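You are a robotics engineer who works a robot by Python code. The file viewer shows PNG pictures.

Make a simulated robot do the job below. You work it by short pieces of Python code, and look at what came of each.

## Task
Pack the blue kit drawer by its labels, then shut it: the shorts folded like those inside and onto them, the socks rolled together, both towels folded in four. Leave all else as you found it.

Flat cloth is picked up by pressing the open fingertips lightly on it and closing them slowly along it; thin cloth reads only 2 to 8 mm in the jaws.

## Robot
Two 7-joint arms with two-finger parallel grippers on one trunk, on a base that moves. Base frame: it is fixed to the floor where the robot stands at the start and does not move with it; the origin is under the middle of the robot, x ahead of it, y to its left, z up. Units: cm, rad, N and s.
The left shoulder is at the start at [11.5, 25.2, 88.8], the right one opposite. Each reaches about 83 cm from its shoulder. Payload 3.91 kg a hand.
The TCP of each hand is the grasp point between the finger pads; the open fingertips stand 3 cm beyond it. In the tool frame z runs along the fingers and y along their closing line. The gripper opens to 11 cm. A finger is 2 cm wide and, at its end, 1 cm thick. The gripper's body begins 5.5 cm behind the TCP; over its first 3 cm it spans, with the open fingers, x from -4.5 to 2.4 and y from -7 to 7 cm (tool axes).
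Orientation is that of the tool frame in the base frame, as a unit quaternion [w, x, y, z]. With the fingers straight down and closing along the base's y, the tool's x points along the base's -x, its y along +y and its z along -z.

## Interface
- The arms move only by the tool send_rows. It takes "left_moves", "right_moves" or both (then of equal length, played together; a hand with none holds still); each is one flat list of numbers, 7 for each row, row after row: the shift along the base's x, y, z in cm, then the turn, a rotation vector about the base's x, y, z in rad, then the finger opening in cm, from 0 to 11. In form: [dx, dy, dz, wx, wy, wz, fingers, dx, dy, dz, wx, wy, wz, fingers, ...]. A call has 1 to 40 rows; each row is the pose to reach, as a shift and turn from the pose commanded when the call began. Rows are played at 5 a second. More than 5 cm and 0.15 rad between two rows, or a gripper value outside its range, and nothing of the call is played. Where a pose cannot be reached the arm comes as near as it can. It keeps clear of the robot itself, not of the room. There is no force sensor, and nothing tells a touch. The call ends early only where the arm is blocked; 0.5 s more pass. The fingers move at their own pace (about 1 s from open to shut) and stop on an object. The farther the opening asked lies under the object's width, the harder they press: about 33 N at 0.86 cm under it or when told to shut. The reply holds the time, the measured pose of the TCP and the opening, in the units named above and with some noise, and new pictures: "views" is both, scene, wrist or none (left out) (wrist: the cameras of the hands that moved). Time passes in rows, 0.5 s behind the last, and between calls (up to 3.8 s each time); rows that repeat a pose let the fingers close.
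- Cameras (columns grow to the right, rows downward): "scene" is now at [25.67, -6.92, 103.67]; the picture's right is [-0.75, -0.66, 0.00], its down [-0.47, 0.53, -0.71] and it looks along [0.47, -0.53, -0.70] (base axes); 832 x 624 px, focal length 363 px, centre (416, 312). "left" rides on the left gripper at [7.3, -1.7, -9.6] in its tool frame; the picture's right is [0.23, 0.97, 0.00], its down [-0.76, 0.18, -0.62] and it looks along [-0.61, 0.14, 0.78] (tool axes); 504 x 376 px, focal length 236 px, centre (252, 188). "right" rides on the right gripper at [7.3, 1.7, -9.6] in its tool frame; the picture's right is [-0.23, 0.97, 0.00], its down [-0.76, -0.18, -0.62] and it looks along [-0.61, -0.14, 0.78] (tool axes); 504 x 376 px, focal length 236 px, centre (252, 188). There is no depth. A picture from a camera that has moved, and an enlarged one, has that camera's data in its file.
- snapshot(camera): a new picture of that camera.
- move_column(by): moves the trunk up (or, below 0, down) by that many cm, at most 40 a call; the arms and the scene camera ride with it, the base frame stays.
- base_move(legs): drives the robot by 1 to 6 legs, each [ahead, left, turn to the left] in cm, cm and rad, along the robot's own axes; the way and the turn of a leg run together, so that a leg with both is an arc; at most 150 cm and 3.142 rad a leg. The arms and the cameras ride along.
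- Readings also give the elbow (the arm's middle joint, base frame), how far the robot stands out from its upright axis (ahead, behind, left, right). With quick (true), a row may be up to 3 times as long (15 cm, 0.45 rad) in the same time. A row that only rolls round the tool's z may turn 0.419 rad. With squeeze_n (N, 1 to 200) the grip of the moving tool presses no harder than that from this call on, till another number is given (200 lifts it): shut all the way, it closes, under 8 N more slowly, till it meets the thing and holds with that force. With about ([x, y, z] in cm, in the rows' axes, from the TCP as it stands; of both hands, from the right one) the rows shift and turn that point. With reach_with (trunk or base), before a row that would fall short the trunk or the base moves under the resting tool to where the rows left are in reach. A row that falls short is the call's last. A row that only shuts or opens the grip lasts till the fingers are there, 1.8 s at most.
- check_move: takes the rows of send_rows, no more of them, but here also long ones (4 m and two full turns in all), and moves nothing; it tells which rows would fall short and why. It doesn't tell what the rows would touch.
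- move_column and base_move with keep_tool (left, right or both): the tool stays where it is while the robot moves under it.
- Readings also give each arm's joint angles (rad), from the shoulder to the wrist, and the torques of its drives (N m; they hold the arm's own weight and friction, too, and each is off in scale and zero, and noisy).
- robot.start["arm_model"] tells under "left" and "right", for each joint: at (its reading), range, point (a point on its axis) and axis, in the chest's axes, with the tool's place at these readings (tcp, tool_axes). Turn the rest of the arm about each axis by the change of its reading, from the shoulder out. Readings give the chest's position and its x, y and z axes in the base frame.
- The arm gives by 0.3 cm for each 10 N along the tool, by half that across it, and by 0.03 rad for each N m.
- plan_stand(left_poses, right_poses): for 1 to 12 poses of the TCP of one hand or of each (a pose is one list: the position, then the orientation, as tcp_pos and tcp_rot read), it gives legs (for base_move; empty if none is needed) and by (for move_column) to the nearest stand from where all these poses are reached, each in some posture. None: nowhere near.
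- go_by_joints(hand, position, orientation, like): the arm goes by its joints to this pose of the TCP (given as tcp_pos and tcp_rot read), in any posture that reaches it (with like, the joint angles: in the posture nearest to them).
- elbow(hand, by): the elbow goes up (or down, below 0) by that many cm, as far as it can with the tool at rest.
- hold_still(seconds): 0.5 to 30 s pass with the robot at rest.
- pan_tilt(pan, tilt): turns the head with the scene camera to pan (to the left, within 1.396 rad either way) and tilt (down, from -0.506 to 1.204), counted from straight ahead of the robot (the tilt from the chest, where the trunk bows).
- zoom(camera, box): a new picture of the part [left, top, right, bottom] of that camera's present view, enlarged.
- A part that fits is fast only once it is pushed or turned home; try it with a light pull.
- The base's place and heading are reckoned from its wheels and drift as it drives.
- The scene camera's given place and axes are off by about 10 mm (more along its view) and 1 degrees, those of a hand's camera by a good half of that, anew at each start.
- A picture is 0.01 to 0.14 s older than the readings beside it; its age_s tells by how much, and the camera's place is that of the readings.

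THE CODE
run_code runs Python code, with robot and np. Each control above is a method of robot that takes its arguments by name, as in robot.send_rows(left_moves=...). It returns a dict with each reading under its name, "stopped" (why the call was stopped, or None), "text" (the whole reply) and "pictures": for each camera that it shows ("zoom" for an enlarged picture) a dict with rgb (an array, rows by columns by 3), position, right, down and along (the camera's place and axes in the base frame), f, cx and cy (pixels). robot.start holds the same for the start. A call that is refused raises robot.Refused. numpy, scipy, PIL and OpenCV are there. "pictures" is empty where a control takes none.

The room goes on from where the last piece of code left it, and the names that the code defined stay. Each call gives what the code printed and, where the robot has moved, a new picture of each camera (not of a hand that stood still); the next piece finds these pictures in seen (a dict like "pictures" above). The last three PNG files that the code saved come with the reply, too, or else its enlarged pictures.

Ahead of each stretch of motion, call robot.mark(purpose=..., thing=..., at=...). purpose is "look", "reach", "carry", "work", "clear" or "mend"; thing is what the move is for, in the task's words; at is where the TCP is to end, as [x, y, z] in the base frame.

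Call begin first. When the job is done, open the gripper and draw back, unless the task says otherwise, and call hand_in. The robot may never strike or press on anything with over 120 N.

Request:
begin()

```text
The code runs in /workdir/runs/start0.
time_s: 0.0
left_tcp_pos: [43.08, -2.93, 84.43]
left_tcp_rot: [-0.002, 0.003, 1.0, -0.003]
left_gripper_width: 11.0
left_joint angles: [2.314, 0.08, -1.136, 1.792, -1.45, 1.986, -1.407]
left_joint torques: [15.23, 0.2, 8.67, -1.33, 0.17, -0.34, -0.18]
left_elbow: [44.9, 25.19, 90.49]
right_tcp_pos: [32.11, -45.97, 87.41]
right_tcp_rot: [0.001, -0.003, 1.0, 0.003]
right_gripper_width: 11.0
right_joint angles: [-1.11, 1.363, 2.436, 2.211, 2.009, -2.0, 0.55]
right_joint torques: [3.95, -4.8, 6.51, -1.14, 0.07, -0.03, -0.05]
right_elbow: [7.41, -58.2, 92.32]
trunk travel left (down, up): [-15.2, 36.2]
robot x, y, heading: [0.02, 0.07, 0.0]
stands out: [51.0, 32.0, 32.0, 65.0]
chest position: [10.04, 0.01, 90.15]
chest axes: [[0.745, 0.0, -0.6671], [0.0, 1.0, 0.0], [0.6671, 0.0, 0.745]]
head pan, tilt: [-0.848, 0.78]
at 0 s; pictures: scene, right, left
```

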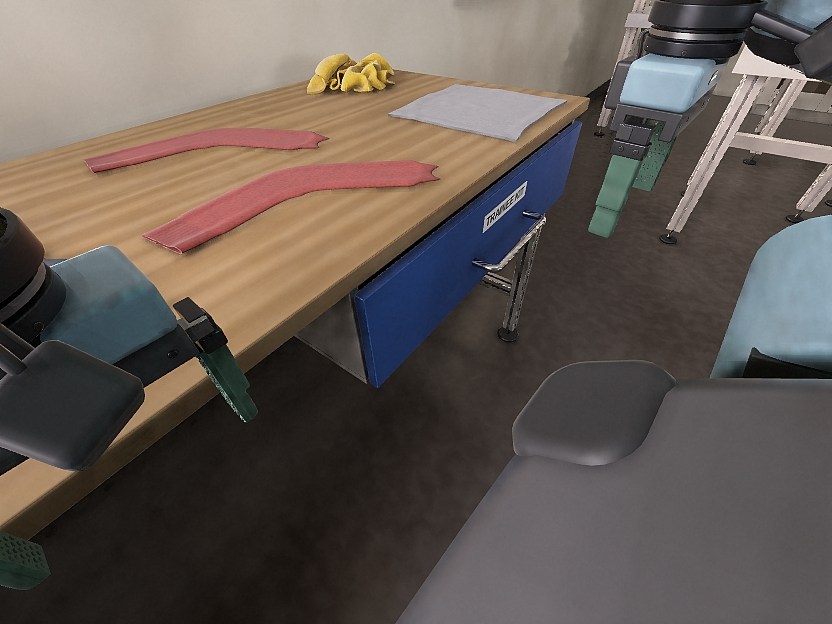

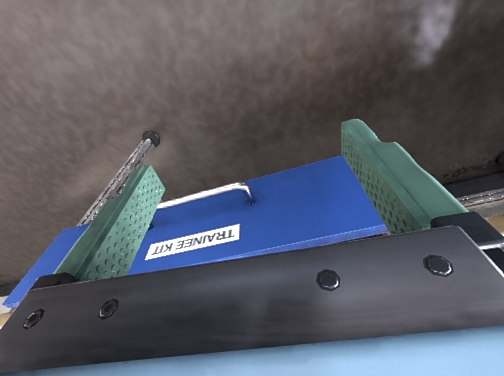

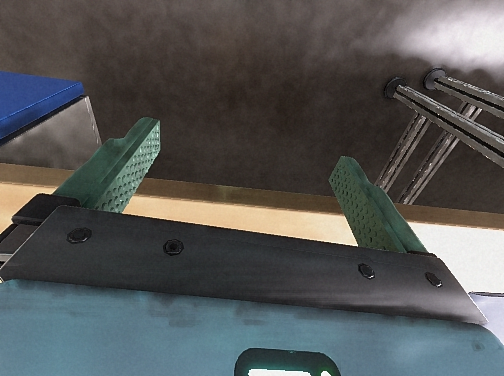

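```python
import json
s=robot.start
for k,v in s.items():
    if k not in ('pictures',): print(k, v if k!='text' else '')
for k,p in s['pictures'].items():
    print(k,{a:b for a,b in p.items() if a!='rgb'})
print([m for m in dir(robot) if not m.startswith('_')])
```

```text
stopped None
text 
time_s 0.0
left_tcp_pos [43.08, -2.93, 84.43]
left_tcp_rot [-0.002, 0.003, 1.0, -0.003]
left_gripper_width 11.0
left_joint angles [2.314, 0.08, -1.136, 1.792, -1.45, 1.986, -1.407]
left_joint torques [15.23, 0.2, 8.67, -1.33, 0.17, -0.34, -0.18]
left_elbow [44.9, 25.19, 90.49]
right_tcp_pos [32.11, -45.97, 87.41]
right_tcp_rot [0.001, -0.003, 1.0, 0.003]
right_gripper_width 11.0
right_joint angles [-1.11, 1.363, 2.436, 2.211, 2.009, -2.0, 0.55]
right_joint torques [3.95, -4.8, 6.51, -1.14, 0.07, -0.03, -0.05]
right_elbow [7.41, -58.2, 92.32]
trunk travel left (down, up) [-15.2, 36.2]
robot x, y, heading [0.02, 0.07, 0.0]
stands out [51.0, 32.0, 32.0, 65.0]
chest position [10.04, 0.01, 90.15]
chest axes [[0.745, 0.0, -0.6671], [0.0, 1.0, 0.0], [0.6671, 0.0, 0.745]]
head pan, tilt [-0.848, 0.78]
arm_model {'left': {'at': [2.31448, 0.08046, -1.13551, 1.79245, -1.45124, 1.98618, -1.40674], 'range': [[-1.15192, 2.96706], [-0.40143, 2.56563], [-2.56563, 2.56563], [0.03491, 2.51327], [-2.86234, 2.86234], [-2.00713, 2.00713], [-3.00197, 3.00197]], 'point': [[2.0, 18.2, 0.0], [2.0, 25.2, 0.0], [9.32, 26.0, 6.74], [25.72, 25.16, 23.54], [23.9, 15.96, 27.74], [15.81, -2.83, 31.97], [19.46, -2.86, 27.86]], 'axis': [[0.0, -1.0, 0.0], [-0.6771, 0.0, 0.7359], [-0.7336, -0.0803, -0.6749], [0.6389, -0.4202, -0.6444], [0.3874, 0.8994, -0.2025], [0.7361, -0.1696, 0.6553], [-0.6641, 0.0057, 0.7476]], 'slides': [False, False, False, False, False, False, False], 'tcp': [28.43, -2.94, 17.77], 'tool_axes':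 [[-0.7476, 0.0063, -0.6642], [0.0085, 1.0, -0.0001], [0.6641, -0.0057, -0.7476]]}, 'right': {'at': [-1.11003, 1.3638, 2.43683, 2.21116, 2.00905, -2.00032, 0.54943], 'range': [[-1.15192, 2.96706], [-0.40143, 2.56563], [-2.56563, 2.56563], [0.03491, 2.51327], [-2.86234, 2.86234], [-2.00713, 2.00713], [-3.00197, 3.00197]], 'point': [[2.0, -18.2, 0.0], [2.0, -25.2, 0.0], [0.16, -34.97, -0.91], [-3.44, -58.17, -0.15], [-0.58, -56.06, 9.5], [5.55, -46.08, 26.79], [9.23, -46.05, 22.7]], 'axis': [[0.0, -1.0, 0.0], [-0.4446, 0.0, 0.8957], [-0.1841, -0.9786, -0.0914], [-0.9558, 0.1566, 0.2489], [0.2938, 0.4779, 0.8278], [0.396, -0.8491, 0.3496], [0.6686, 0.0056, -0.7436]], 'slides': [False, False, False, False, False, False, False], 'tcp': [18.26, -45.97, 12.66], 'tool_axes': [[-0.7436, -0.007, -0.6686], [-0.009, 1.0, -0.0005], [0.6686, 0.0056, -0.7436]]}}
scene {'position': array([ 25.67,  -6.92, 103.67]), 'right': array([-0.7499, -0.6615,  0.    ]), 'down': array([-0.4657,  0.5279, -0.7102]), 'along': array([ 0.4698, -0.5326, -0.704 ]), 'f': 362.9, 'cx': 416.0, 'cy': 312.0, 'age_s': 0.039}
right {'position': array([ 24.76, -44.36,  97.08]), 'right': array([0.22  , 0.9755, 0.0049]), 'down': array([ 0.7619, -0.175 ,  0.6236]), 'along': array([ 0.6092, -0.1334, -0.7817]), 'f': 236.2, 'cx': 252.0, 'cy': 188.0, 'age_s': 0.017}
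left {'position': array([35.91, -4.52, 94.02]), 'right': array([-0.2217,  0.9751, -0.0056]), 'down': array([0.7652, 0.1774, 0.6189]), 'along': array([ 0.6045,  0.133 , -0.7854]), 'f': 236.2, 'cx': 252.0, 'cy': 188.0, 'age_s': 0.041}
['Refused', 'start']
at 0 s; pictures: none, as the robot has not moved
```

```python
from PIL import Image, ImageDraw
import cv2
from scipy.spatial.transform import Rotation as R
def save(p,name,scale=1):
    im=Image.fromarray(np.asarray(p['rgb'] if isinstance(p,dict) else p).astype(np.uint8))
    if scale!=1: im=im.resize((int(im.width*scale),int(im.height*scale)),Image.LANCZOS)
    im.save(name)
def ray(p,u,v):
    d=np.array(p['along'])+np.array(p['right'])*(u-p['cx'])/p['f']+np.array(p['down'])*(v-p['cy'])/p['f']
    return np.array(p['position'],float),d/np.linalg.norm(d)
def onz(p,u,v,z):
    o,d=ray(p,u,v); return o+d*(z-o[2])/d[2]
def proj(p,X):
    r=np.array(X,float)-p['position']; zz=r@p['along']
    return np.array([p['cx']+p['f']*(r@p['right'])/zz,p['cy']+p['f']*(r@p['down'])/zz]).T
def tri(obs):
    A=np.zeros((3,3));b=np.zeros(3)
    for p,u,v in obs:
        o,d=ray(p,u,v);M=np.eye(3)-np.outer(d,d);A+=M;b+=M@o
    X=np.linalg.solve(A,b)
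    return X,[np.round(proj(p,X)-[u,v],1) for p,u,v in obs]
P0=robot.start['pictures']
robot.mark(purpose="look",thing="table",at=[43,-3,84.4])
r=robot.pan_tilt(pan=0.0,tilt=0.45); S1=r['pictures']['scene']; save(S1,'s1.png')
r=robot.pan_tilt(pan=0.75,tilt=0.45); S2=r['pictures']['scene']; save(S2,'s2.png')
print(r['text'])
```

```text
time_s: 3.1
left_tcp_pos: [43.08, -2.93, 84.43]
left_tcp_rot: [-0.002, 0.003, 1.0, -0.003]
left_gripper_width: 11.0
left_joint angles: [2.314, 0.08, -1.136, 1.792, -1.45, 1.986, -1.407]
left_joint torques: [15.41, -0.07, 8.14, -1.69, 0.19, -0.39, -0.17]
left_elbow: [44.9, 25.19, 90.49]
right_tcp_pos: [32.11, -45.98, 87.41]
right_tcp_rot: [0.001, -0.003, 1.0, 0.003]
right_gripper_width: 11.0
right_joint angles: [-1.11, 1.363, 2.436, 2.211, 2.009, -2.0, 0.55]
right_joint torques: [4.02, -4.68, 6.5, -1.13, 0.05, -0.04, -0.04]
right_elbow: [7.41, -58.2, 92.32]
trunk travel left (down, up): [-15.2, 36.2]
robot x, y, heading: [0.02, 0.07, 0.0]
stands out: [51.0, 32.0, 32.0, 65.0]
chest position: [10.04, 0.01, 90.15]
chest axes: [[0.745, 0.0, -0.6671], [0.0, 1.0, 0.0], [0.6671, 0.0, 0.745]]
head pan, tilt: [0.752, 0.449]
at 3 s; pictures: scene, s1.png, s2.png
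```

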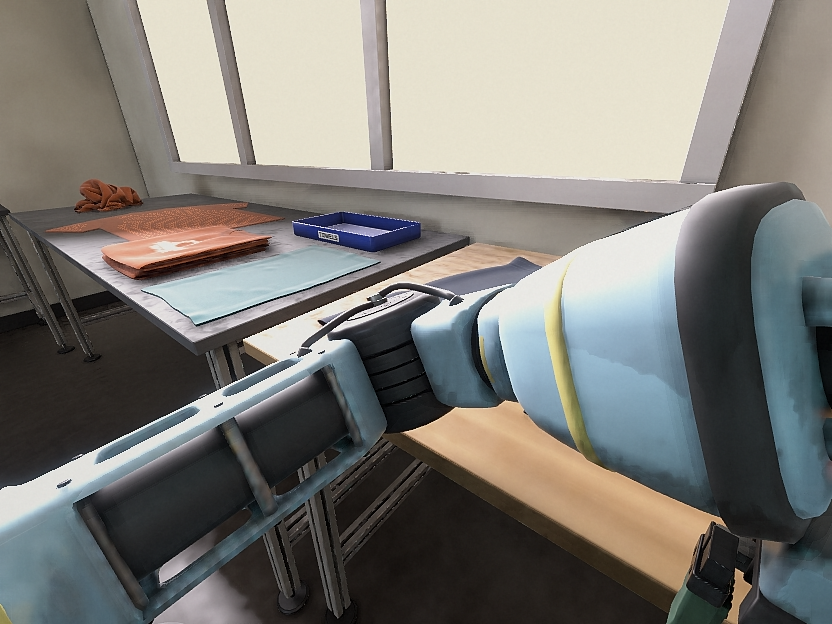

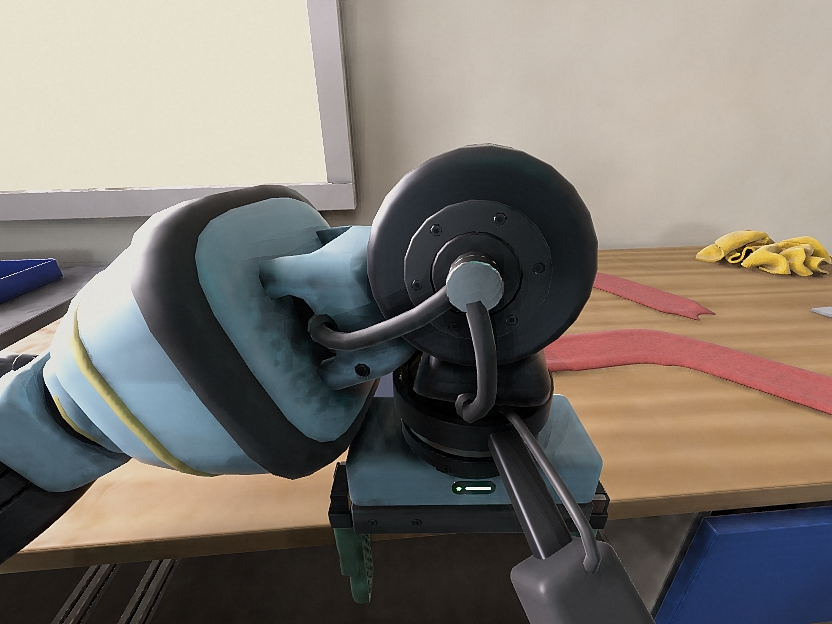

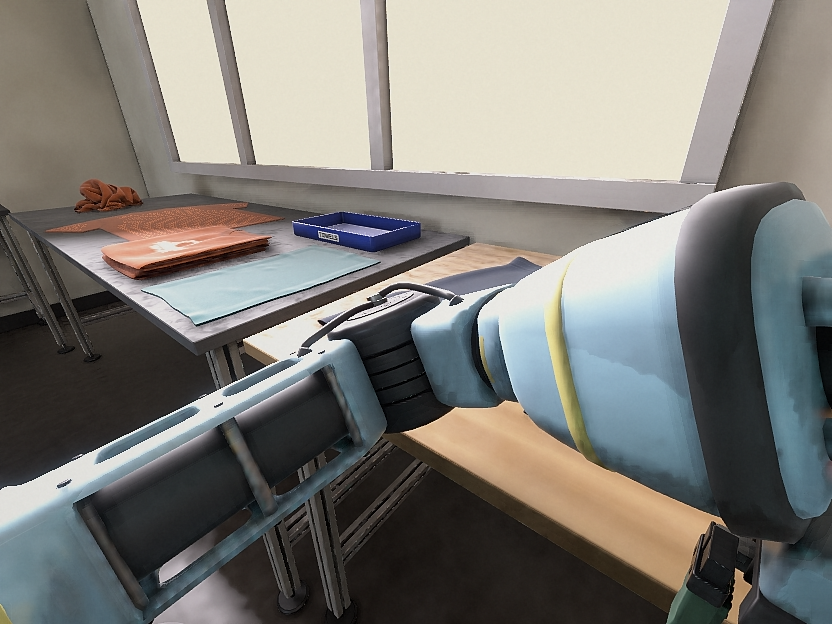

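```python
robot.mark(purpose="look",thing="table",at=[43,-3,114])
r=robot.move_column(by=30); print(r['text'])
r=robot.pan_tilt(pan=0.0,tilt=0.85); S3=r['pictures']['scene']; save(S3,'s3.png')
print({a:b for a,b in S3.items() if a!='rgb'})
```

```text
time_s: 7.1
left_tcp_pos: [43.11, -2.9, 114.27]
left_tcp_rot: [-0.005, 0.003, 1.0, -0.003]
left_gripper_width: 11.0
left_joint angles: [2.012, 0.105, -1.257, 1.562, -1.471, 1.888, -1.658]
left_joint torques: [16.98, 0.63, 8.95, -1.63, 0.08, -0.43, -0.3]
left_elbow: [37.81, 25.88, 123.3]
right_tcp_pos: [26.49, -46.01, 124.4]
right_tcp_rot: [0.156, -0.006, 0.988, 0.003]
right_gripper_width: 11.0
right_joint angles: [-1.162, 1.422, 2.403, 2.18, 1.967, -2.005, 0.557]
right_joint torques: [4.04, 1.57, 5.57, -1.46, 0.01, 0.1, 0.0]
right_elbow: [1.58, -58.41, 121.52]
trunk travel left (down, up): [-45.2, 6.2]
robot x, y, heading: [0.02, 0.07, 0.0]
stands out: [48.0, 28.0, 32.0, 65.0]
chest position: [2.76, -0.0, 120.14]
chest axes: [[0.9378, 0.0, -0.3471], [0.0, 1.0, 0.0], [0.3471, 0.0, 0.9378]]
head pan, tilt: [0.752, 0.449]
the right hand was carried 5.6 cm aside
{'position': array([1.7060e+01, 1.0000e-02, 1.3591e+02]), 'right': array([ 0.0011, -1.    ,  0.    ]), 'down': array([-0.751 , -0.0009, -0.6603]), 'along': array([ 0.6603,  0.0008, -0.751 ]), 'f': 362.9, 'cx': 416.0, 'cy': 312.0, 'age_s': 0.046}
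at 9 s; pictures: scene, right, left, s3.png
```

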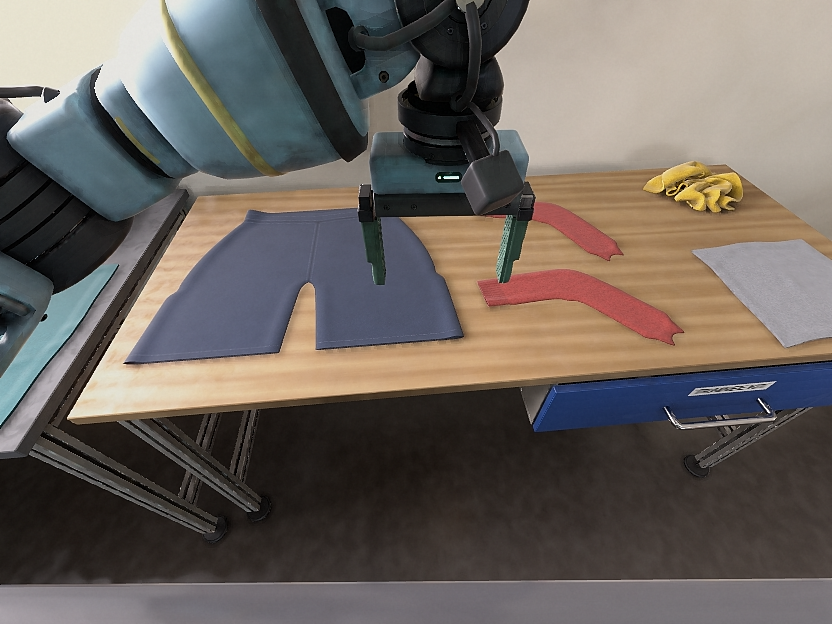

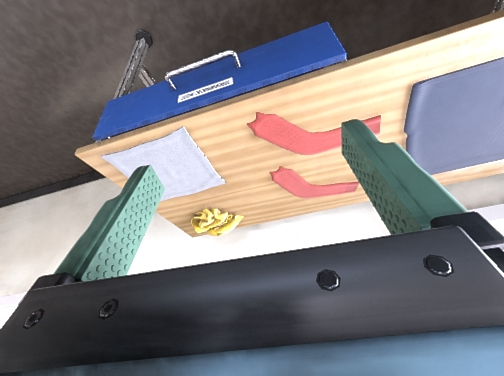

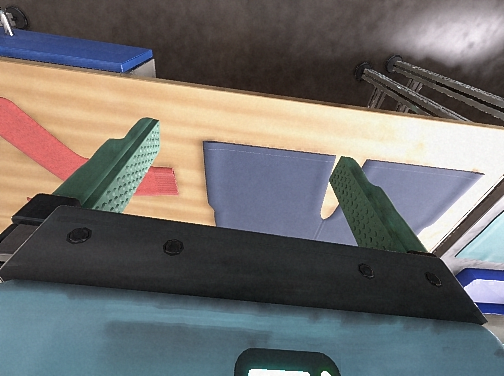

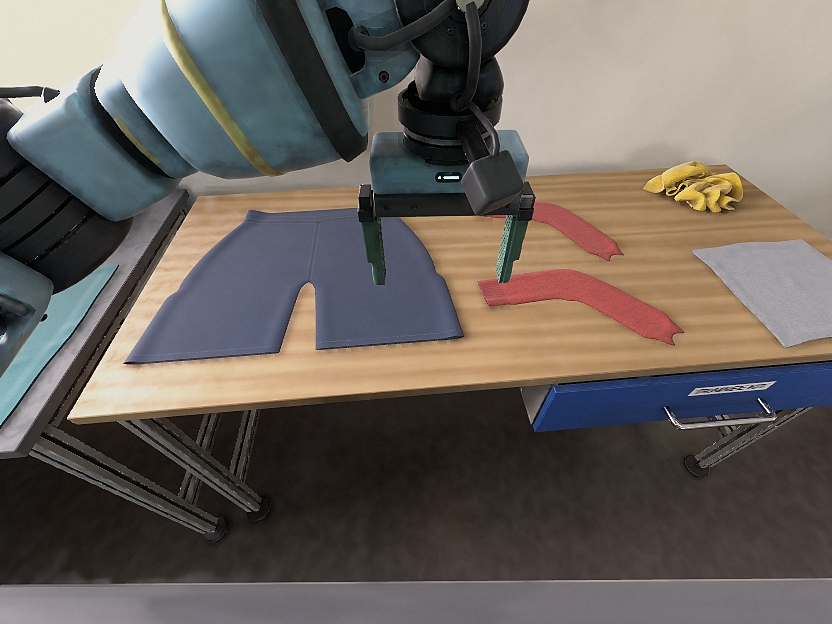

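```python
H3=dict(seen)
r=robot.pan_tilt(pan=-0.65,tilt=0.8); S4=r['pictures']['scene']; save(S4,'s4.png',1.5)
print({a:b for a,b in S4.items() if a!='rgb'})
z=robot.zoom(camera='scene',box=[330,120,630,345])['pictures']['zoom']; save(z,'z1.png')
```

```text
{'position': array([ 15.52,  -5.51, 136.37]), 'right': array([-0.6039, -0.7971,  0.    ]), 'down': array([-0.5707,  0.4323, -0.6981]), 'along': array([ 0.5565, -0.4216, -0.716 ]), 'f': 362.9, 'cx': 416.0, 'cy': 312.0, 'age_s': 0.038}
at 10 s; pictures: scene, s4.png, z1.png
```

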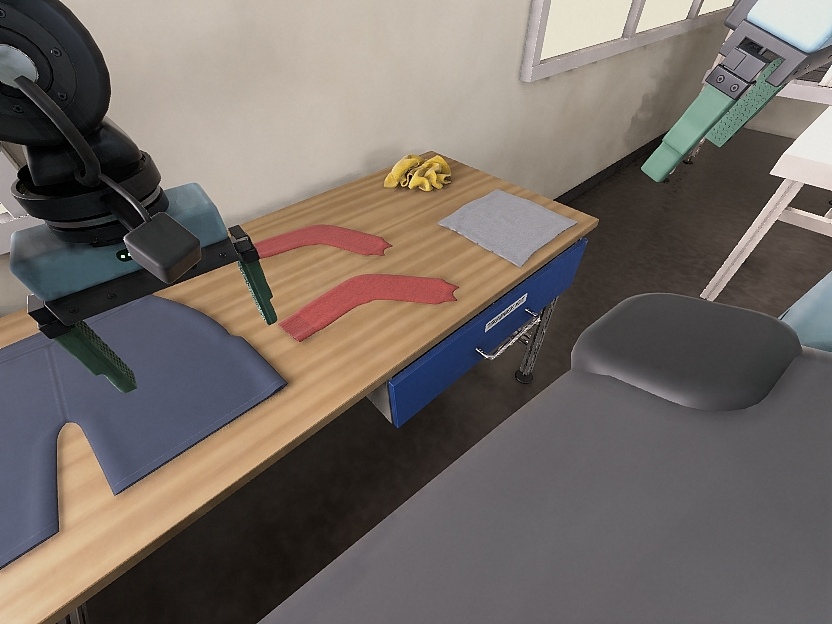

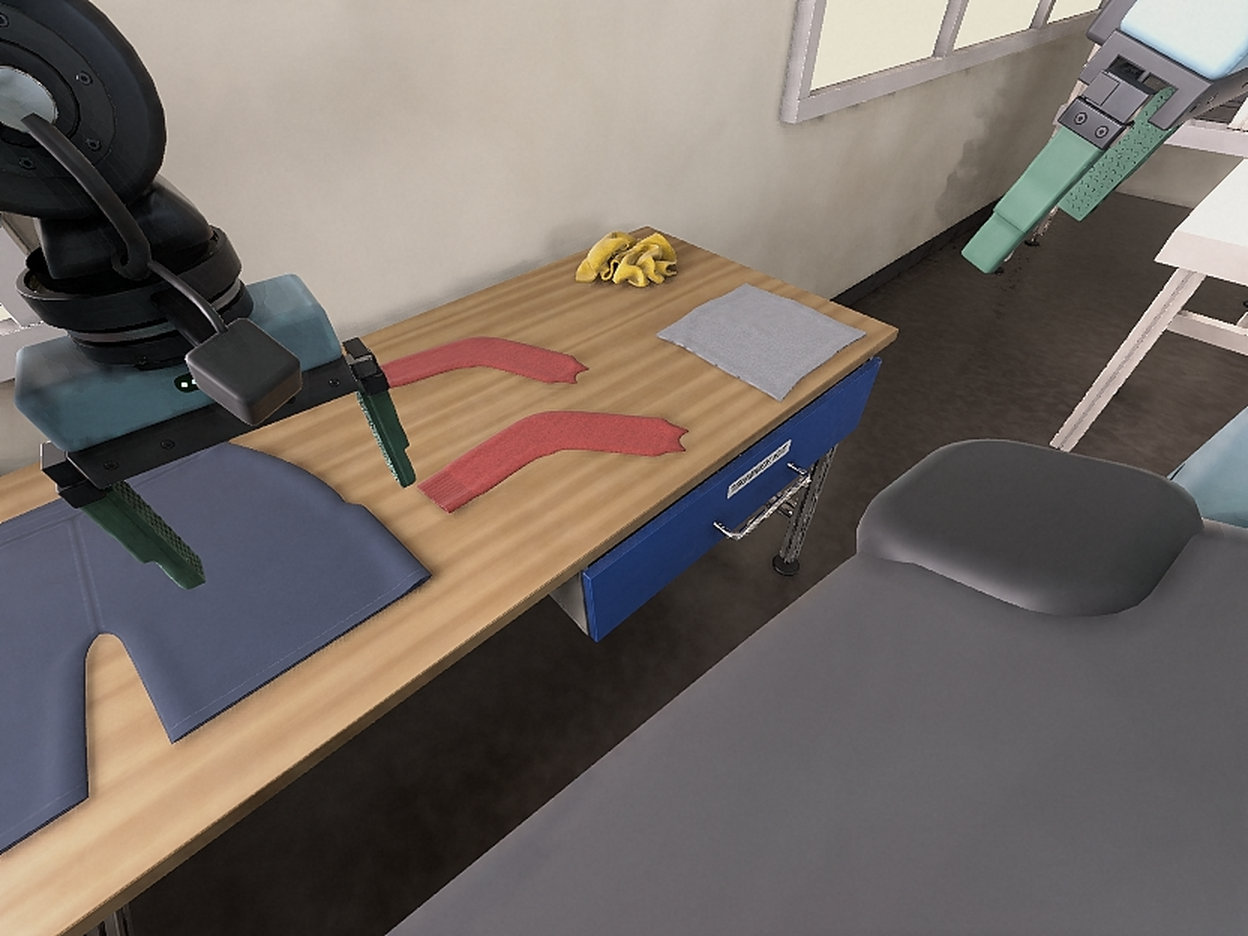

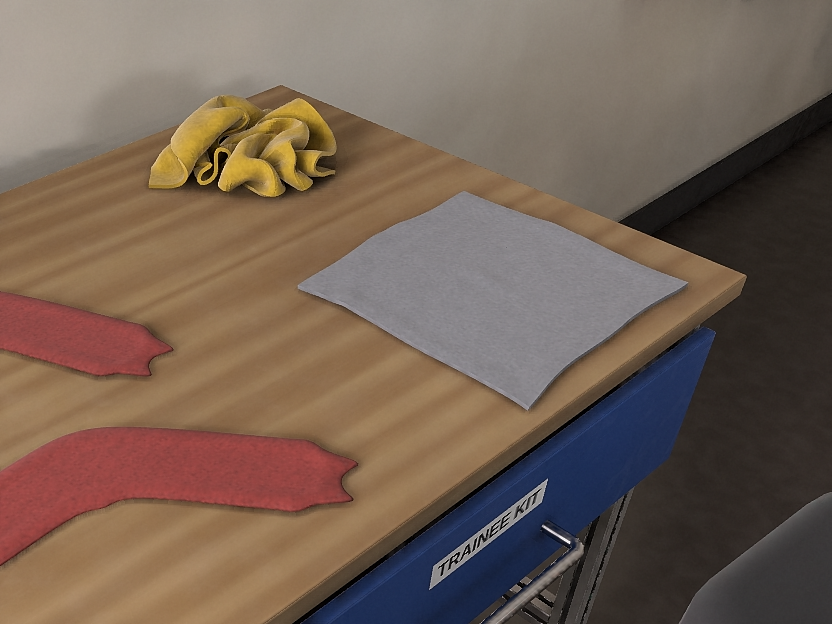

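```python
S0=P0['scene']
np.set_printoptions(precision=2,suppress=True)
print('table right front corner',tri([(S0,589,98),(S4,599,219)]))
print('table right back corner',tri([(S3,725,165),(S4,432,151)]))
print('grey near-left corner',tri([(S0,516,142),(S4,521,266),(S3,785,347)]))
print('grey far-left corner',tri([(S0,388,114),(S4,438,223),(S3,692,251)]))
print('grey far-right corner',tri([(S0,455,84),(S4,498,189),(S3,802,239)]))
print('sock cuff near',tri([(S0,183,253),(S4,300,342),(S3,488,306)]))
print('sock cuff far',tri([(S0,142,236),(S4,279,324),(S3,478,282)]))
print('drawer front bottom-left',tri([(S0,377,388),(S4,398,428),(S3,535,432)]))
print('drawer front top-left',tri([(S0,361,293),(S4,392,382),(S3,555,386)]))
print('drawer front top-right',tri([(S0,582,122),(S4,587,239)]))
print('handle L',tri([(S0,495,270),(S4,492,358),(S3,681,427)]))
print('handle R',tri([(S0,544,219),(S4,539,318),(S3,773,418)]))
print('handle Lbase',tri([(S0,474,262),(S4,477,349),(S3,666,409)]))
print('shorts hem right',tri([(S4,288,384),(S3,464,337),(H3['left'],203,141)]))
```

```text
table right front corner (array([  57.85, -104.17,   79.69]), [array([1.1, 0.5]), array([-0.8, -0.5])])
table right back corner (array([116.74, -88.58,  84.92]), [array([0.4, 3.6]), array([-1.6, -2.5])])
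grey near-left corner (array([ 57.41, -70.25,  79.24]), [array([-0.3, -0.1]), array([-0.7, -1.6]), array([-0. ,  2.7])])
grey far-left corner (array([ 85.78, -66.42,  79.27]), [array([ 1.1, -0. ]), array([-1. , -2.3]), array([-1.3,  2.5])])
grey far-right corner (array([ 90.24, -95.96,  79.19]), [array([ 1.1, -0. ]), array([-0.9, -2.8]), array([-2.3,  3.4])])
sock cuff near (array([ 67.73, -15.  ,  79.54]), [array([ 1.4, -0.4]), array([-1.9, -1.6]), array([0.2, 2.1])])
sock cuff far (array([ 74.93, -13.52,  79.56]), [array([ 3. , -1.4]), array([-1.8, -1.2]), array([-0.7,  1.8])])
drawer front bottom-left (array([ 49.81, -25.98,  57.94]), [array([ 1.8, -0.5]), array([-1. , -2.1]), array([-1.2,  1.8])])
drawer front top-left (array([ 50.44, -25.63,  76.49]), [array([-0.2,  0.2]), array([-1.9, -2.5]), array([0.8, 3.3])])
drawer front top-right (array([ 55.71, -97.23,  76.67]), [array([0.3, 0.2]), array([-0.2, -0.1])])
handle L (array([ 48.25, -53.81,  64.26]), [array([1.7, 0.3]), array([-0.6, -2.6]), array([-2.2,  1.8])])
handle R (array([ 49.29, -72.44,  65.78]), [array([-0. , -0.3]), array([-0.4, -2. ]), array([-1. ,  2.8])])
handle Lbase (array([ 51.75, -51.96,  65.34]), [array([0.7, 0. ]), array([-0.3, -1.7]), array([-1.2,  1.5])])
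shorts hem right (array([60.94, -9.53, 77.92]), [array([ 0.2, -2.7]), array([-0. ,  1.7]), array([ 1.2, -0.1])])
at 10 s; pictures: none, as the robot has not moved
```

```python
def zoom(cam,box):
    return robot.zoom(camera=cam,box=[float(b) for b in box])['pictures']['zoom']
Z4a=zoom('scene',[450,280,570,370]); save(Z4a,'z1.png')
Z4b=zoom('scene',[70,260,310,440]); save(Z4b,'z2.png')
Z4c=zoom('scene',[620,70,780,190]); save(Z4c,'z3.png')
print({a:b for a,b in Z4a.items() if a!='rgb'},Z4a['rgb'].shape)
last=robot.snapshot(camera='scene'); print(last['text'])
```

```text
{'position': array([ 15.52,  -5.51, 136.37]), 'right': array([-0.6, -0.8,  0. ]), 'down': array([-0.57,  0.43, -0.7 ]), 'along': array([ 0.56, -0.42, -0.72]), 'f': 2516.4, 'cx': -235.7, 'cy': 221.9, 'age_s': 0.038} (624, 832, 3)
taken
at 10 s; pictures: z1.png, z2.png, z3.png
```

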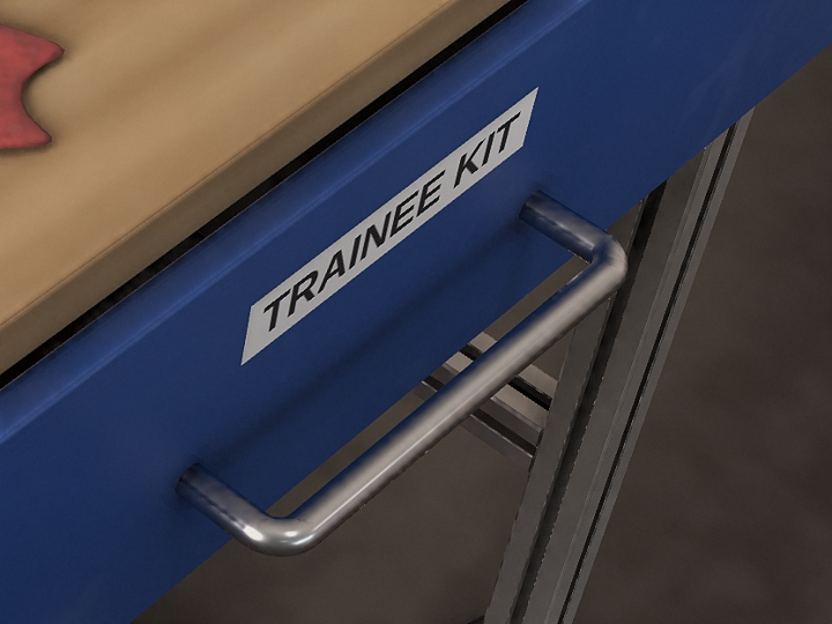

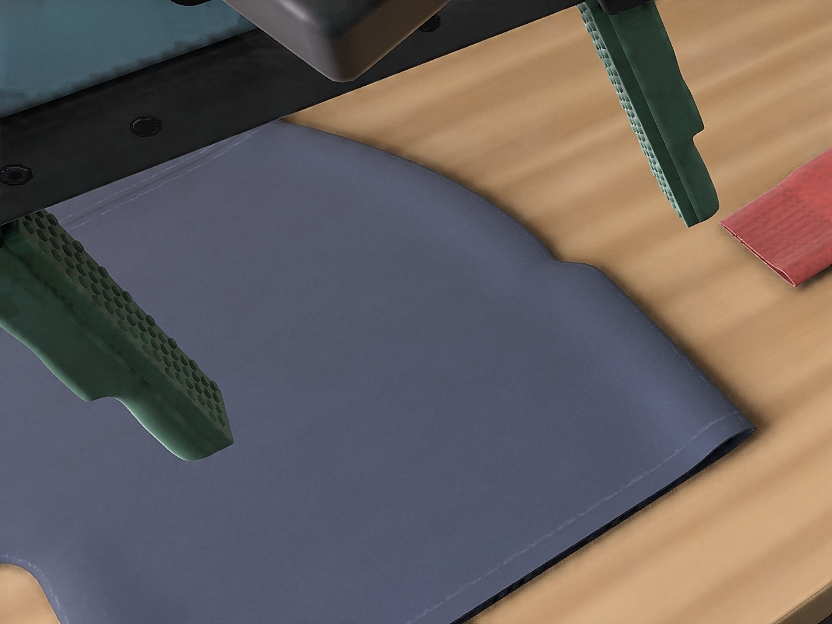

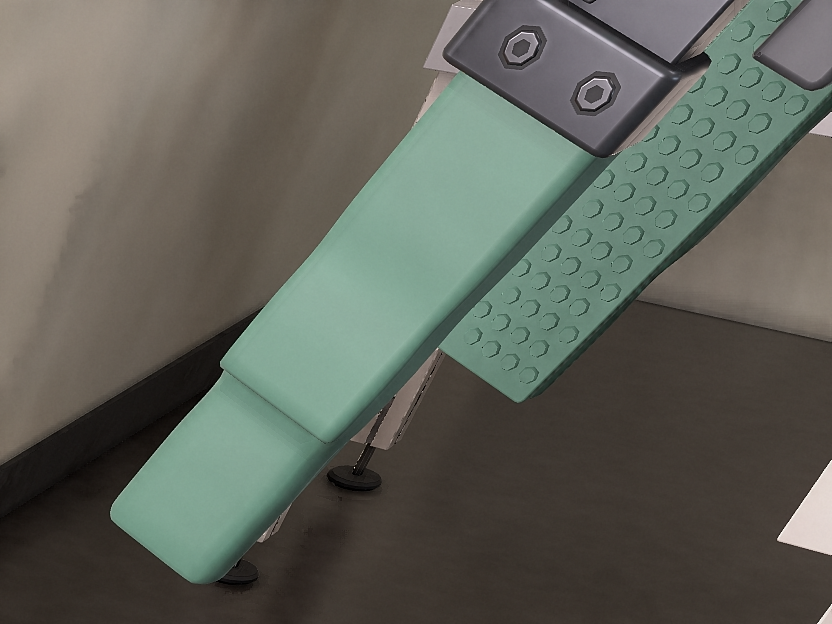

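```python
from scipy.optimize import least_squares
def Rq(q): return R.from_quat([q[1],q[2],q[3],q[0]])
def qR(r):
    x=r.as_quat(); return [float(x[3]),float(x[0]),float(x[1]),float(x[2])]
CAL={'scene':np.zeros(6),'left':np.zeros(6),'right':np.zeros(6)}
def cor(p,cam,c=None):
    c=CAL[cam] if c is None else c
    M=np.array([p['right'],p['down'],p['along']]).T
    M2=M@R.from_rotvec(c[:3]).as_matrix()
    q=dict(p); q['position']=np.array(p['position'])+M@c[3:]; q['right'],q['down'],q['along']=M2.T
    return q
def tp(pos,q,loc): return np.array(pos)+Rq(q).apply(loc)
L4=([43.11,-2.9,114.27],[-0.005,0.003,1.0,-0.003]); R4=([26.49,-46.01,124.4],[0.156,-0.006,0.988,0.003])
L0=([43.08,-2.93,84.43],[-0.002,0.003,1.0,-0.003]); R0=([32.11,-45.97,87.41],[0.001,-0.003,1.0,0.003])
known=[(Z4b,'scene',tp(*L4,[1,5.5,3]),233,443),(Z4b,'scene',tp(*L4,[1,-5.5,3]),689,227),
 (Z4c,'scene',tp(*R4,[-1,-5.5,3]),441,350),(Z4c,'scene',tp(*R4,[1,-5.5,3]),520,403),
 (Z4c,'scene',tp(*R4,[-1,6.5,3]),108,520),(Z4c,'scene',tp(*R4,[1,6.5,3]),202,588)]
for p,c,X,u,v in known: print(proj(p,X),u,v)
for nm in ('left','right'):
    p=H3[nm]; T=L4 if nm=='left' else R4
    print(nm,[proj(p,tp(*T,[a,b,3])) for a in (1,-1) for b in (5.5,-5.5)])
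Zl=zoom('left',[100,80,400,305]); Zr=zoom('right',[100,80,400,305]); save(Zl,'z1.png'); save(Zr,'z2.png')
for p,T in ((Zl,L4),(Zr,R4)): print([proj(p,tp(*T,[a,b,3])) for a in (1,-1) for b in (5.5,-5.5)],p['rgb'].shape)
```

```text
[235.09 431.42] 233 443
[691.16 221.04] 689 227
[411.18 385.97] 441 350
[496.33 449.56] 520 403
[ 88.74 554.93] 108 520
[181.75 632.37] 202 588
left [array([342.08, 157.57]), array([160.39, 118.76]), array([328.45, 182.45]), array([160.66, 149.63])]
right [array([342.78, 119.5 ]), array([162.35, 157.91]), array([342.59, 150.12]), array([175.85, 182.63])]
[array([405.6 , 129.48]), array([102.41,  64.7 ]), array([382.87, 171.01]), array([102.83, 116.21])] (376, 504, 3)
[array([407.23,  65.82]), array([105.88, 129.99]), array([406.89, 116.97]), array([128.4 , 171.29])] (376, 504, 3)
at 10 s; pictures: z1.png, z2.png
```

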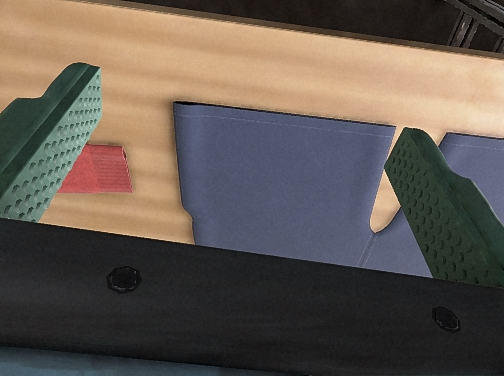

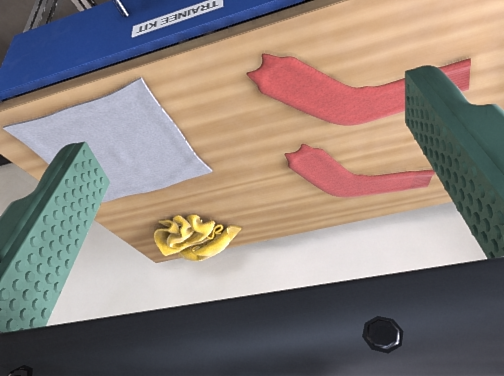

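```python
known+= [(Zl,'left',tp(*L4,[1,5.5,3]),404,128),(Zl,'left',tp(*L4,[1,-5.5,3]),100,68),(Zl,'left',tp(*L4,[-1,5.5,3]),385,166),(Zl,'left',tp(*L4,[-1,-5.5,3]),102,113),
 (Zr,'right',tp(*R4,[1,5.5,3]),405,72),(Zr,'right',tp(*R4,[-1,5.5,3]),405,118),(Zr,'right',tp(*R4,[1,-5.5,3]),85,143),(Zr,'right',tp(*R4,[-1,-5.5,3]),109,182)]
def z1(u,v): return (330+u*300/832,120+v*225/624)
feats={
'tabRF':[(S0,'scene',589,98),(S4,'scene',*z1(747,276)),(H3['right'],'right',76,149)],
'gNL':[(S0,'scene',516,142),(S4,'scene',*z1(528,409)),(S3,'scene',785,347),(Zr,'right',141,78)],
'gFL':[(S0,'scene',388,114),(S4,'scene',*z1(298,286)),(S3,'scene',692,251),(Zr,'right',213,171)],
'gFR':[(S0,'scene',455,84),(S4,'scene',*z1(465,191)),(S3,'scene',802,239)],
'gNR':[(S0,'scene',566,100),(S4,'scene',*z1(688,283)),(Zr,'right',3,128)],
'cuffN':[(S0,'scene',183,253),(Z4b,'scene',796,286),(S3,'scene',488,306),(Zl,'left',124,146),(Zr,'right',470,59)],
'cuffF':[(S0,'scene',142,236),(Z4b,'scene',721,225),(S3,'scene',478,282),(Zl,'left',132,192)],
'hemR':[(Z4b,'scene',756,429),(S3,'scene',464,337),(Zl,'left',173,101)],
'hemRi':[(S4,'scene',115,495),(S3,'scene',316,349),(Zl,'left',396,126)],
'crotch':[(S4,'scene',69,422),(S3,'scene',308,282),(Zl,'left',375,232)],
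'hemL':[(S3,'scene',124,363),(H3['left'],'left',485,174)],
'toe1':[(S0,'scene',440,179),(S4,'scene',*z1(353,500)),(S3,'scene',675,345),(Zr,'right',262,53)],
'toe2':[(S0,'scene',439,167),(S4,'scene',*z1(358,463)),(S3,'scene',685,331),(Zr,'right',246,74)],
'lab1':[(S0,'scene',483,233),(Z4a,'scene',241,365),(P0['right'],'right',239,224)],
'lab2':[(S0,'scene',527,181),(Z4a,'scene',538,87),(P0['right'],'right',145,260)],
'hLb':[(S0,'scene',474,262),(Z4a,'scene',187,477),(S3,'scene',666,409),(P0['right'],'right',251,201)],
'hRb':[(S0,'scene',524,213),(Z4a,'scene',531,204),(S3,'scene',759,400)],
'hL':[(S0,'scene',495,269),(Z4a,'scene',291,541),(S3,'scene',681,427),(P0['right'],'right',244,186)],
'hR':[(S0,'scene',544,218),(Z4a,'scene',617,257),(S3,'scene',773,418)],
'dBL':[(S0,'scene',377,388),(S4,'scene',398,428),(S3,'scene',535,432),(H3['right'],'right',328,22),(P0['left'],'left',81,82)],
}
def fit(feats,known,flat=()):
    names=list(feats); cams=['scene','left','right']
    X0=[tri([(p,u,v) for p,c,u,v in feats[n]])[0] for n in names]
    def res(x):
        C={c:x[6*i:6*i+6] for i,c in enumerate(cams)}; out=[]
        for p,c,X,u,v in known:
            d=np.linalg.norm(X-p['position'])
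            out+=list((proj(cor(p,c,C[c]),X)-[u,v])/p['f']*d/(0.25 if c=='scene' else 0.08))
        for i,n in enumerate(names):
            X=x[18+3*i:21+3*i]
            for p,c,u,v in feats[n]:
                out+=list((proj(cor(p,c,C[c]),X)-[u,v])/p['f']/0.004)
        for c,s in zip(cams,(1,.6,.6)): out+=list(C[c][:3]/0.012/s)+list(C[c][3:]/np.array([.7,.7,1.2])/s)
        return np.array(out)
    s=least_squares(res,np.r_[np.zeros(18),np.ravel(X0)],loss='soft_l1')
    for i,c in enumerate(cams): CAL[c]=s.x[6*i:6*i+6]; print(c,np.degrees(CAL[c][:3]),CAL[c][3:])
    F={}
    for i,n in enumerate(names):
        X=s.x[18+3*i:21+3*i]; F[n]=X
        print(n,X,[np.round((proj(cor(p,c),X)-[u,v])*363/p['f'],1).tolist() for p,c,u,v in feats[n]])
    print([np.round((proj(cor(p,c),X)-[u,v])*363/p['f'],1).tolist() for p,c,X,u,v in known])
    return F
F=fit(feats,known)
```

```text
scene [-0.01 -0.67  0.79] [0.29 0.14 0.31]
left [0.21 0.94 0.77] [-0.26  0.09  0.09]
right [ 0.36 -0.32  0.25] [ 0.49 -0.34  0.9 ]
tabRF [  56.69 -101.17   79.41] [[2.0, 0.7], [-0.5, 1.2], [0.2, 3.4]]
gNL [ 56.38 -67.63  79.64] [[-1.3, -0.4], [-0.6, -0.6], [0.5, 0.7], [-0.2, -0.9]]
gFL [ 83.91 -64.12  79.99] [[-0.5, -0.3], [-0.4, -0.3], [0.2, 0.1], [-0.4, -0.8]]
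gFR [ 88.26 -92.9   79.49] [[0.2, 0.1], [-0.5, -0.8], [-0.0, 0.5]]
gNR [ 60.16 -95.84  79.72] [[0.0, -0.1], [-0.8, -1.1], [-0.2, -0.9]]
cuffN [ 67.16 -14.6   80.13] [[-1.5, 0.7], [0.2, -0.4], [2.2, 0.5], [-0.4, -0.3], [-0.2, 0.3]]
cuffF [ 74.94 -13.18  79.86] [[-0.2, 0.3], [0.3, -1.2], [0.8, -0.8], [0.9, -0.8]]
hemR [59.42 -8.79 80.04] [[0.3, -0.2], [1.3, 0.1], [1.2, 0.2]]
hemRi [56.85 19.21 80.22] [[-0.1, 0.3], [1.0, 0.3], [0.2, 0.5]]
crotch [75.2  24.11 80.13] [[-1.7, 0.4], [1.8, -0.2], [-0.8, -0.5]]
hemL [53.58 53.35 81.28] [[-0.0, -0.1], [-0.0, -0.1]]
toe1 [ 57.03 -47.66  79.8 ] [[-0.0, 0.2], [-0.3, -0.3], [0.3, 0.6], [0.2, 0.4]]
toe2 [ 60.22 -51.1   79.7 ] [[-1.3, -0.6], [-0.2, -0.5], [0.2, 1.3], [-0.4, -0.6]]
lab1 [ 51.22 -52.01  70.78] [[0.3, 0.9], [0.1, 0.2], [-0.0, 0.7]]
lab2 [ 52.74 -67.81  73.62] [[0.1, -0.5], [-0.7, -0.0], [-0.1, -0.3]]
hLb [ 51.08 -50.06  66.11] [[0.3, 1.1], [0.2, 0.8], [0.1, -0.1], [-0.0, 1.1]]
hRb [ 52.94 -70.02  66.02] [[0.2, 0.2], [-0.4, 0.1], [0.2, -0.2]]
hL [ 46.86 -50.22  67.  ] [[2.1, -0.6], [-1.3, -0.0], [-1.9, -0.1], [-0.4, -0.1]]
hR [ 48.68 -69.73  66.64] [[-0.1, 0.0], [-0.4, 0.3], [0.4, -0.0]]
dBL [ 49.08 -24.62  60.09] [[0.5, -0.1], [-0.0, -0.8], [1.1, -0.3], [0.4, -0.4], [0.5, 0.0]]
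[[1.8, -1.1], [1.2, -1.2], [-1.7, -1.5], [0.1, 0.4], [-1.0, -0.4], [-0.5, 1.3], [1.2, -1.3], [0.4, -3.5], [-2.1, 2.4], [-1.0, 3.3], [-0.5, -1.8], [-0.1, 5.8], [0.0, -3.1], [1.6, 0.6]]
at 10 s; pictures: none, as the robot has not moved
```

```python
ZT=79.6
def ortho(p,cam,x0,x1,y0,y1,z=None,s=6,grid=10,name=None,frame=None,marks=()):
    # up = +x, left = +y ; frame=(ox,oy,ang) optional
    z=ZT if z is None else z
    q=cor(p,cam) if cam else p
    xs=x1-(np.arange(int((x1-x0)*s))+.5)/s; ys=y1-(np.arange(int((y1-y0)*s))+.5)/s
    X,Y=np.meshgrid(xs,ys,indexing='ij')
    if frame is not None:
        c,sn=np.cos(frame[2]),np.sin(frame[2]); X,Y=frame[0]+c*X-sn*Y,frame[1]+sn*X+c*Y
    P=np.stack([X,Y,np.full_like(X,z)],-1).reshape(-1,3)
    uv=proj(q,P).reshape(X.shape+(2,)).astype(np.float32)-0.5
    bad=((P-q['position'])@q['along']<=0).reshape(X.shape); uv[bad]=-10
    im=cv2.remap(np.asarray(p['rgb']).astype(np.uint8),uv[...,0],uv[...,1],cv2.INTER_CUBIC)
    if name is None: return im
    return gridsave(im,x0,x1,y0,y1,s,grid,name,marks)
def gridsave(im,x0,x1,y0,y1,s,grid,name,marks=()):
    I=Image.fromarray(im); d=ImageDraw.Draw(I,'RGBA')
    for x in np.arange(np.ceil(x0/grid)*grid,x1,grid):
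        d.line([(0,(x1-x)*s),(I.width,(x1-x)*s)],fill=(255,255,255,70)); d.text((2,(x1-x)*s-11),'%g'%x,fill=(0,255,0,255))
    for y in np.arange(np.ceil(y0/grid)*grid,y1,grid):
        d.line([((y1-y)*s,0),((y1-y)*s,I.height)],fill=(255,255,255,70)); d.text(((y1-y)*s+2,2),'%g'%y,fill=(0,255,0,255))
    for m in marks:
        u,v=(y1-m[1])*s,(x1-m[0])*s; d.ellipse([u-3,v-3,u+3,v+3],outline=(255,0,255,255))
    I.save(name); return im
ortho(S3,'scene',35,135,-110,75,name='o1.png'); ortho(S4,'scene',35,135,-110,75,name='o2.png')
c3=cor(S3,'scene'); c4=cor(S4,'scene')
for n,(u,v) in dict(LF=(67,418),mid=(400,385),mid2=(700,366),LB=(197,196),RB=(725,165)).items(): print(n,onz(c3,u,v,79.4))
print(onz(c4,*z1(747,276),79.4),onz(c4,*z1(281,86),79.4),onz(c4,*z1(270,618),79.4))
```

```text
LF [43.98 59.01 79.4 ]
mid [49.56  3.48 79.4 ]
mid2 [ 52.78 -50.27  79.4 ]
LB [112.85  64.67  79.4 ]
RB [125.64 -95.35  79.4 ]
[  56.96 -101.81   79.4 ] [125.   -95.22  79.4 ] [ 51.71 -34.98  79.4 ]
at 10 s; pictures: o1.png, o2.png
```

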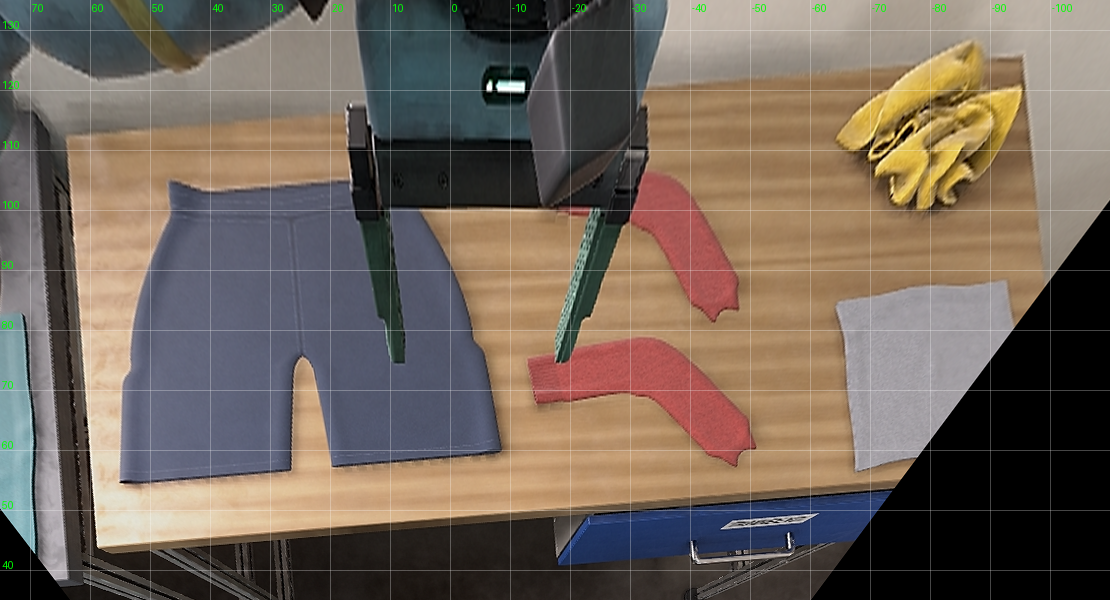

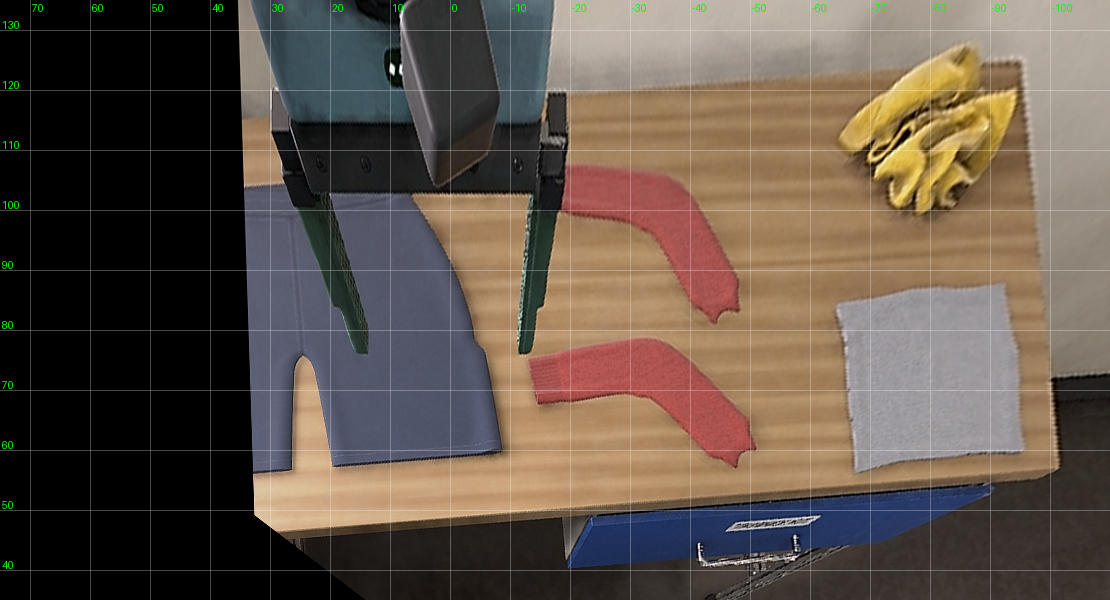

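```python
AM=robot.start['arm_model']
TH=0.081
def W(u,v,z): return np.array([u*np.cos(TH)-v*np.sin(TH),u*np.sin(TH)+v*np.cos(TH),z])
def T(p): return np.array([p[0]*np.cos(TH)+p[1]*np.sin(TH),-p[0]*np.sin(TH)+p[1]*np.cos(TH),p[2]])
def rodr(a,t):
    K=np.array([[0,-a[2],a[1]],[a[2],0,-a[0]],[-a[1],a[0],0]]); return np.eye(3)+np.sin(t)*K+(1-np.cos(t))*K@K
MOD={h:dict(at=np.array(AM[h]['at']),pt=np.array(AM[h]['point']),ax=np.array([np.array(a)/np.linalg.norm(a) for a in AM[h]['axis']]),
   tcp=np.array(AM[h]['tcp']),Rt=R.from_matrix(np.array(AM[h]['tool_axes']).T).as_matrix(),lo=np.array(AM[h]['range'])[:,0],hi=np.array(AM[h]['range'])[:,1]) for h in ('left','right')}
def fk(h,q):
    m=MOD[h]; Rm=np.eye(3); t=np.zeros(3); pts=[];axs=[]
    for i in range(7):
        pts.append(Rm@m['pt'][i]+t); axs.append(Rm@m['ax'][i])
        Ri=rodr(m['ax'][i],q[i]-m['at'][i]); t=t+Rm@(m['pt'][i]-Ri@m['pt'][i]); Rm=Rm@Ri
    return Rm@m['tcp']+t,Rm@m['Rt'],np.array(pts),np.array(axs)
def chest(bx,by,hd,cz):
    f=(cz-90.15)/(120.14-90.15); cx=10.04+f*(2.76-10.04); pit=0.730+f*(0.3545-0.730)
    Rz=R.from_euler('z',hd).as_matrix()
    return np.array([bx,by,0])+Rz@np.array([cx,0,cz]),Rz@R.from_euler('y',pit).as_matrix()
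def ik(h,C,pos,Rt,q0,it=60,mid=0.02):
    m=MOD[h]; p=C[1].T@(np.array(pos)-C[0]); Rg=C[1].T@Rt; q=np.array(q0,float); qm=(m['lo']+m['hi'])/2; hw=(m['hi']-m['lo'])/2
    for k in range(it):
        t,Rm,pts,axs=fk(h,q)
        e=np.r_[(p-t)/30,R.from_matrix(Rg@Rm.T).as_rotvec()]
        J=np.r_[np.cross(axs,t-pts).T/30,axs.T]
        Jp=J.T@np.linalg.inv(J@J.T+1e-3*np.eye(6))
        g=-((q-qm)/hw)**7*(0.5 if k<it-12 else 0)
        dq=Jp@e+(np.eye(7)-Jp@J)@g
        n=np.abs(dq).max(); dq*=min(1,0.3/max(n,1e-9)); q=np.clip(q+dq,m['lo'],m['hi'])
    t,Rm,pts,axs=fk(h,q)
    err=np.linalg.norm(p-t)+30*np.linalg.norm(R.from_matrix(Rg@Rm.T).as_rotvec())
    return q,err,np.minimum(q-m['lo'],m['hi']-q).min(),C[1]@pts[3]+C[0]
RT=R.from_euler('z',TH)
def ori(zdir,xhint):
    # tool z along zdir, tool x (camera side) toward xhint, both in table axes
    z=np.array(zdir,float);z/=np.linalg.norm(z);x=np.array(xhint,float);x-=z*(x@z);x/=np.linalg.norm(x)
    return RT*R.from_matrix(np.array([x,np.cross(z,x),z]).T)
qR0=[-1.162,1.422,2.403,2.18,1.967,-2.005,0.557]; qL0=[2.012,0.105,-1.257,1.562,-1.471,1.888,-1.658]
C=chest(0,0,0,120.14)
for h,q in (('left',qL0),('right',qR0)):
    t,Rm,pts,axs=fk(h,q); print(C[1]@t+C[0],qR(R.from_matrix(C[1]@Rm)),C[1]@pts[3]+C[0])
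for h in ('left','right'):
    t,Rm,pts,axs=fk(h,np.zeros(7)); print(h,t,Rm,pts,axs,sep='\n')
# probe: how near may the base stand
dn=ori([0,0,-1],[-1,0,0])
for u in (80,90,100,110,115):
    pl=robot.plan_stand(left_poses=[list(W(u,35,83))+qR(dn)],right_poses=[list(W(u,0,83))+qR(dn)]); print(u,pl['text'])
```

```text
[ 43.09  -2.96 114.25] [-0.0053565932027972935, 0.0025267237124945207, 0.9999777014514044, -0.003085316273318774] [ 37.83  25.85 123.26]
[ 26.48 -45.98 124.38] [0.1558218307851922, -0.005819210130538691, 0.9877619520532118, 0.0034669756613043804] [  1.58 -58.41 121.5 ]
left
[  2.02  25.2  -83.  ]
[[-1.  0. -0.]
 [ 0.  1.  0.]
 [ 0.  0. -1.]]
[[  2.    18.2    0.  ]
 [  2.    25.2    0.  ]
 [  2.    25.2   -9.98]
 [  5.    25.19 -33.28]
 [  2.01  25.2  -43.11]
 [  2.01  25.19 -64.  ]
 [  2.01  25.2  -69.5 ]]
[[ 0. -1.  0.]
 [ 1.  0.  0.]
 [-0.  0.  1.]
 [-0. -1.  0.]
 [ 0. -0.  1.]
 [-0. -1. -0.]
 [ 0. -0.  1.]]
right
[  2.   -25.2  -83.01]
[[-1.  0. -0.]
 [ 0.  1. -0.]
 [ 0. -0. -1.]]
[[  2.   -18.2    0.  ]
 [  2.   -25.2    0.  ]
 [  2.   -25.2   -9.98]
 [  4.99 -25.2  -33.28]
 [  2.   -25.19 -43.12]
 [  2.   -25.2  -64.  ]
 [  2.   -25.2  -69.5 ]]
[[ 0. -1.  0.]
 [-1.  0.  0.]
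 [-0.  0. -1.]
 [ 0. -1.  0.]
 [-0. -0. -1.]
 [-0. -1.  0.]
 [-0. -0. -1.]]
80 legs: [[30.0, 15.0, 0.0]]
by: 0.0
90 legs: [[45.0, 7.5, 0.0]]
by: 0.0
100 legs: [[45.0, 22.5, 0.0]]
by: 0.0
110 legs: None
by: None
115 legs: None
by: None
at 10 s; pictures: scene
```

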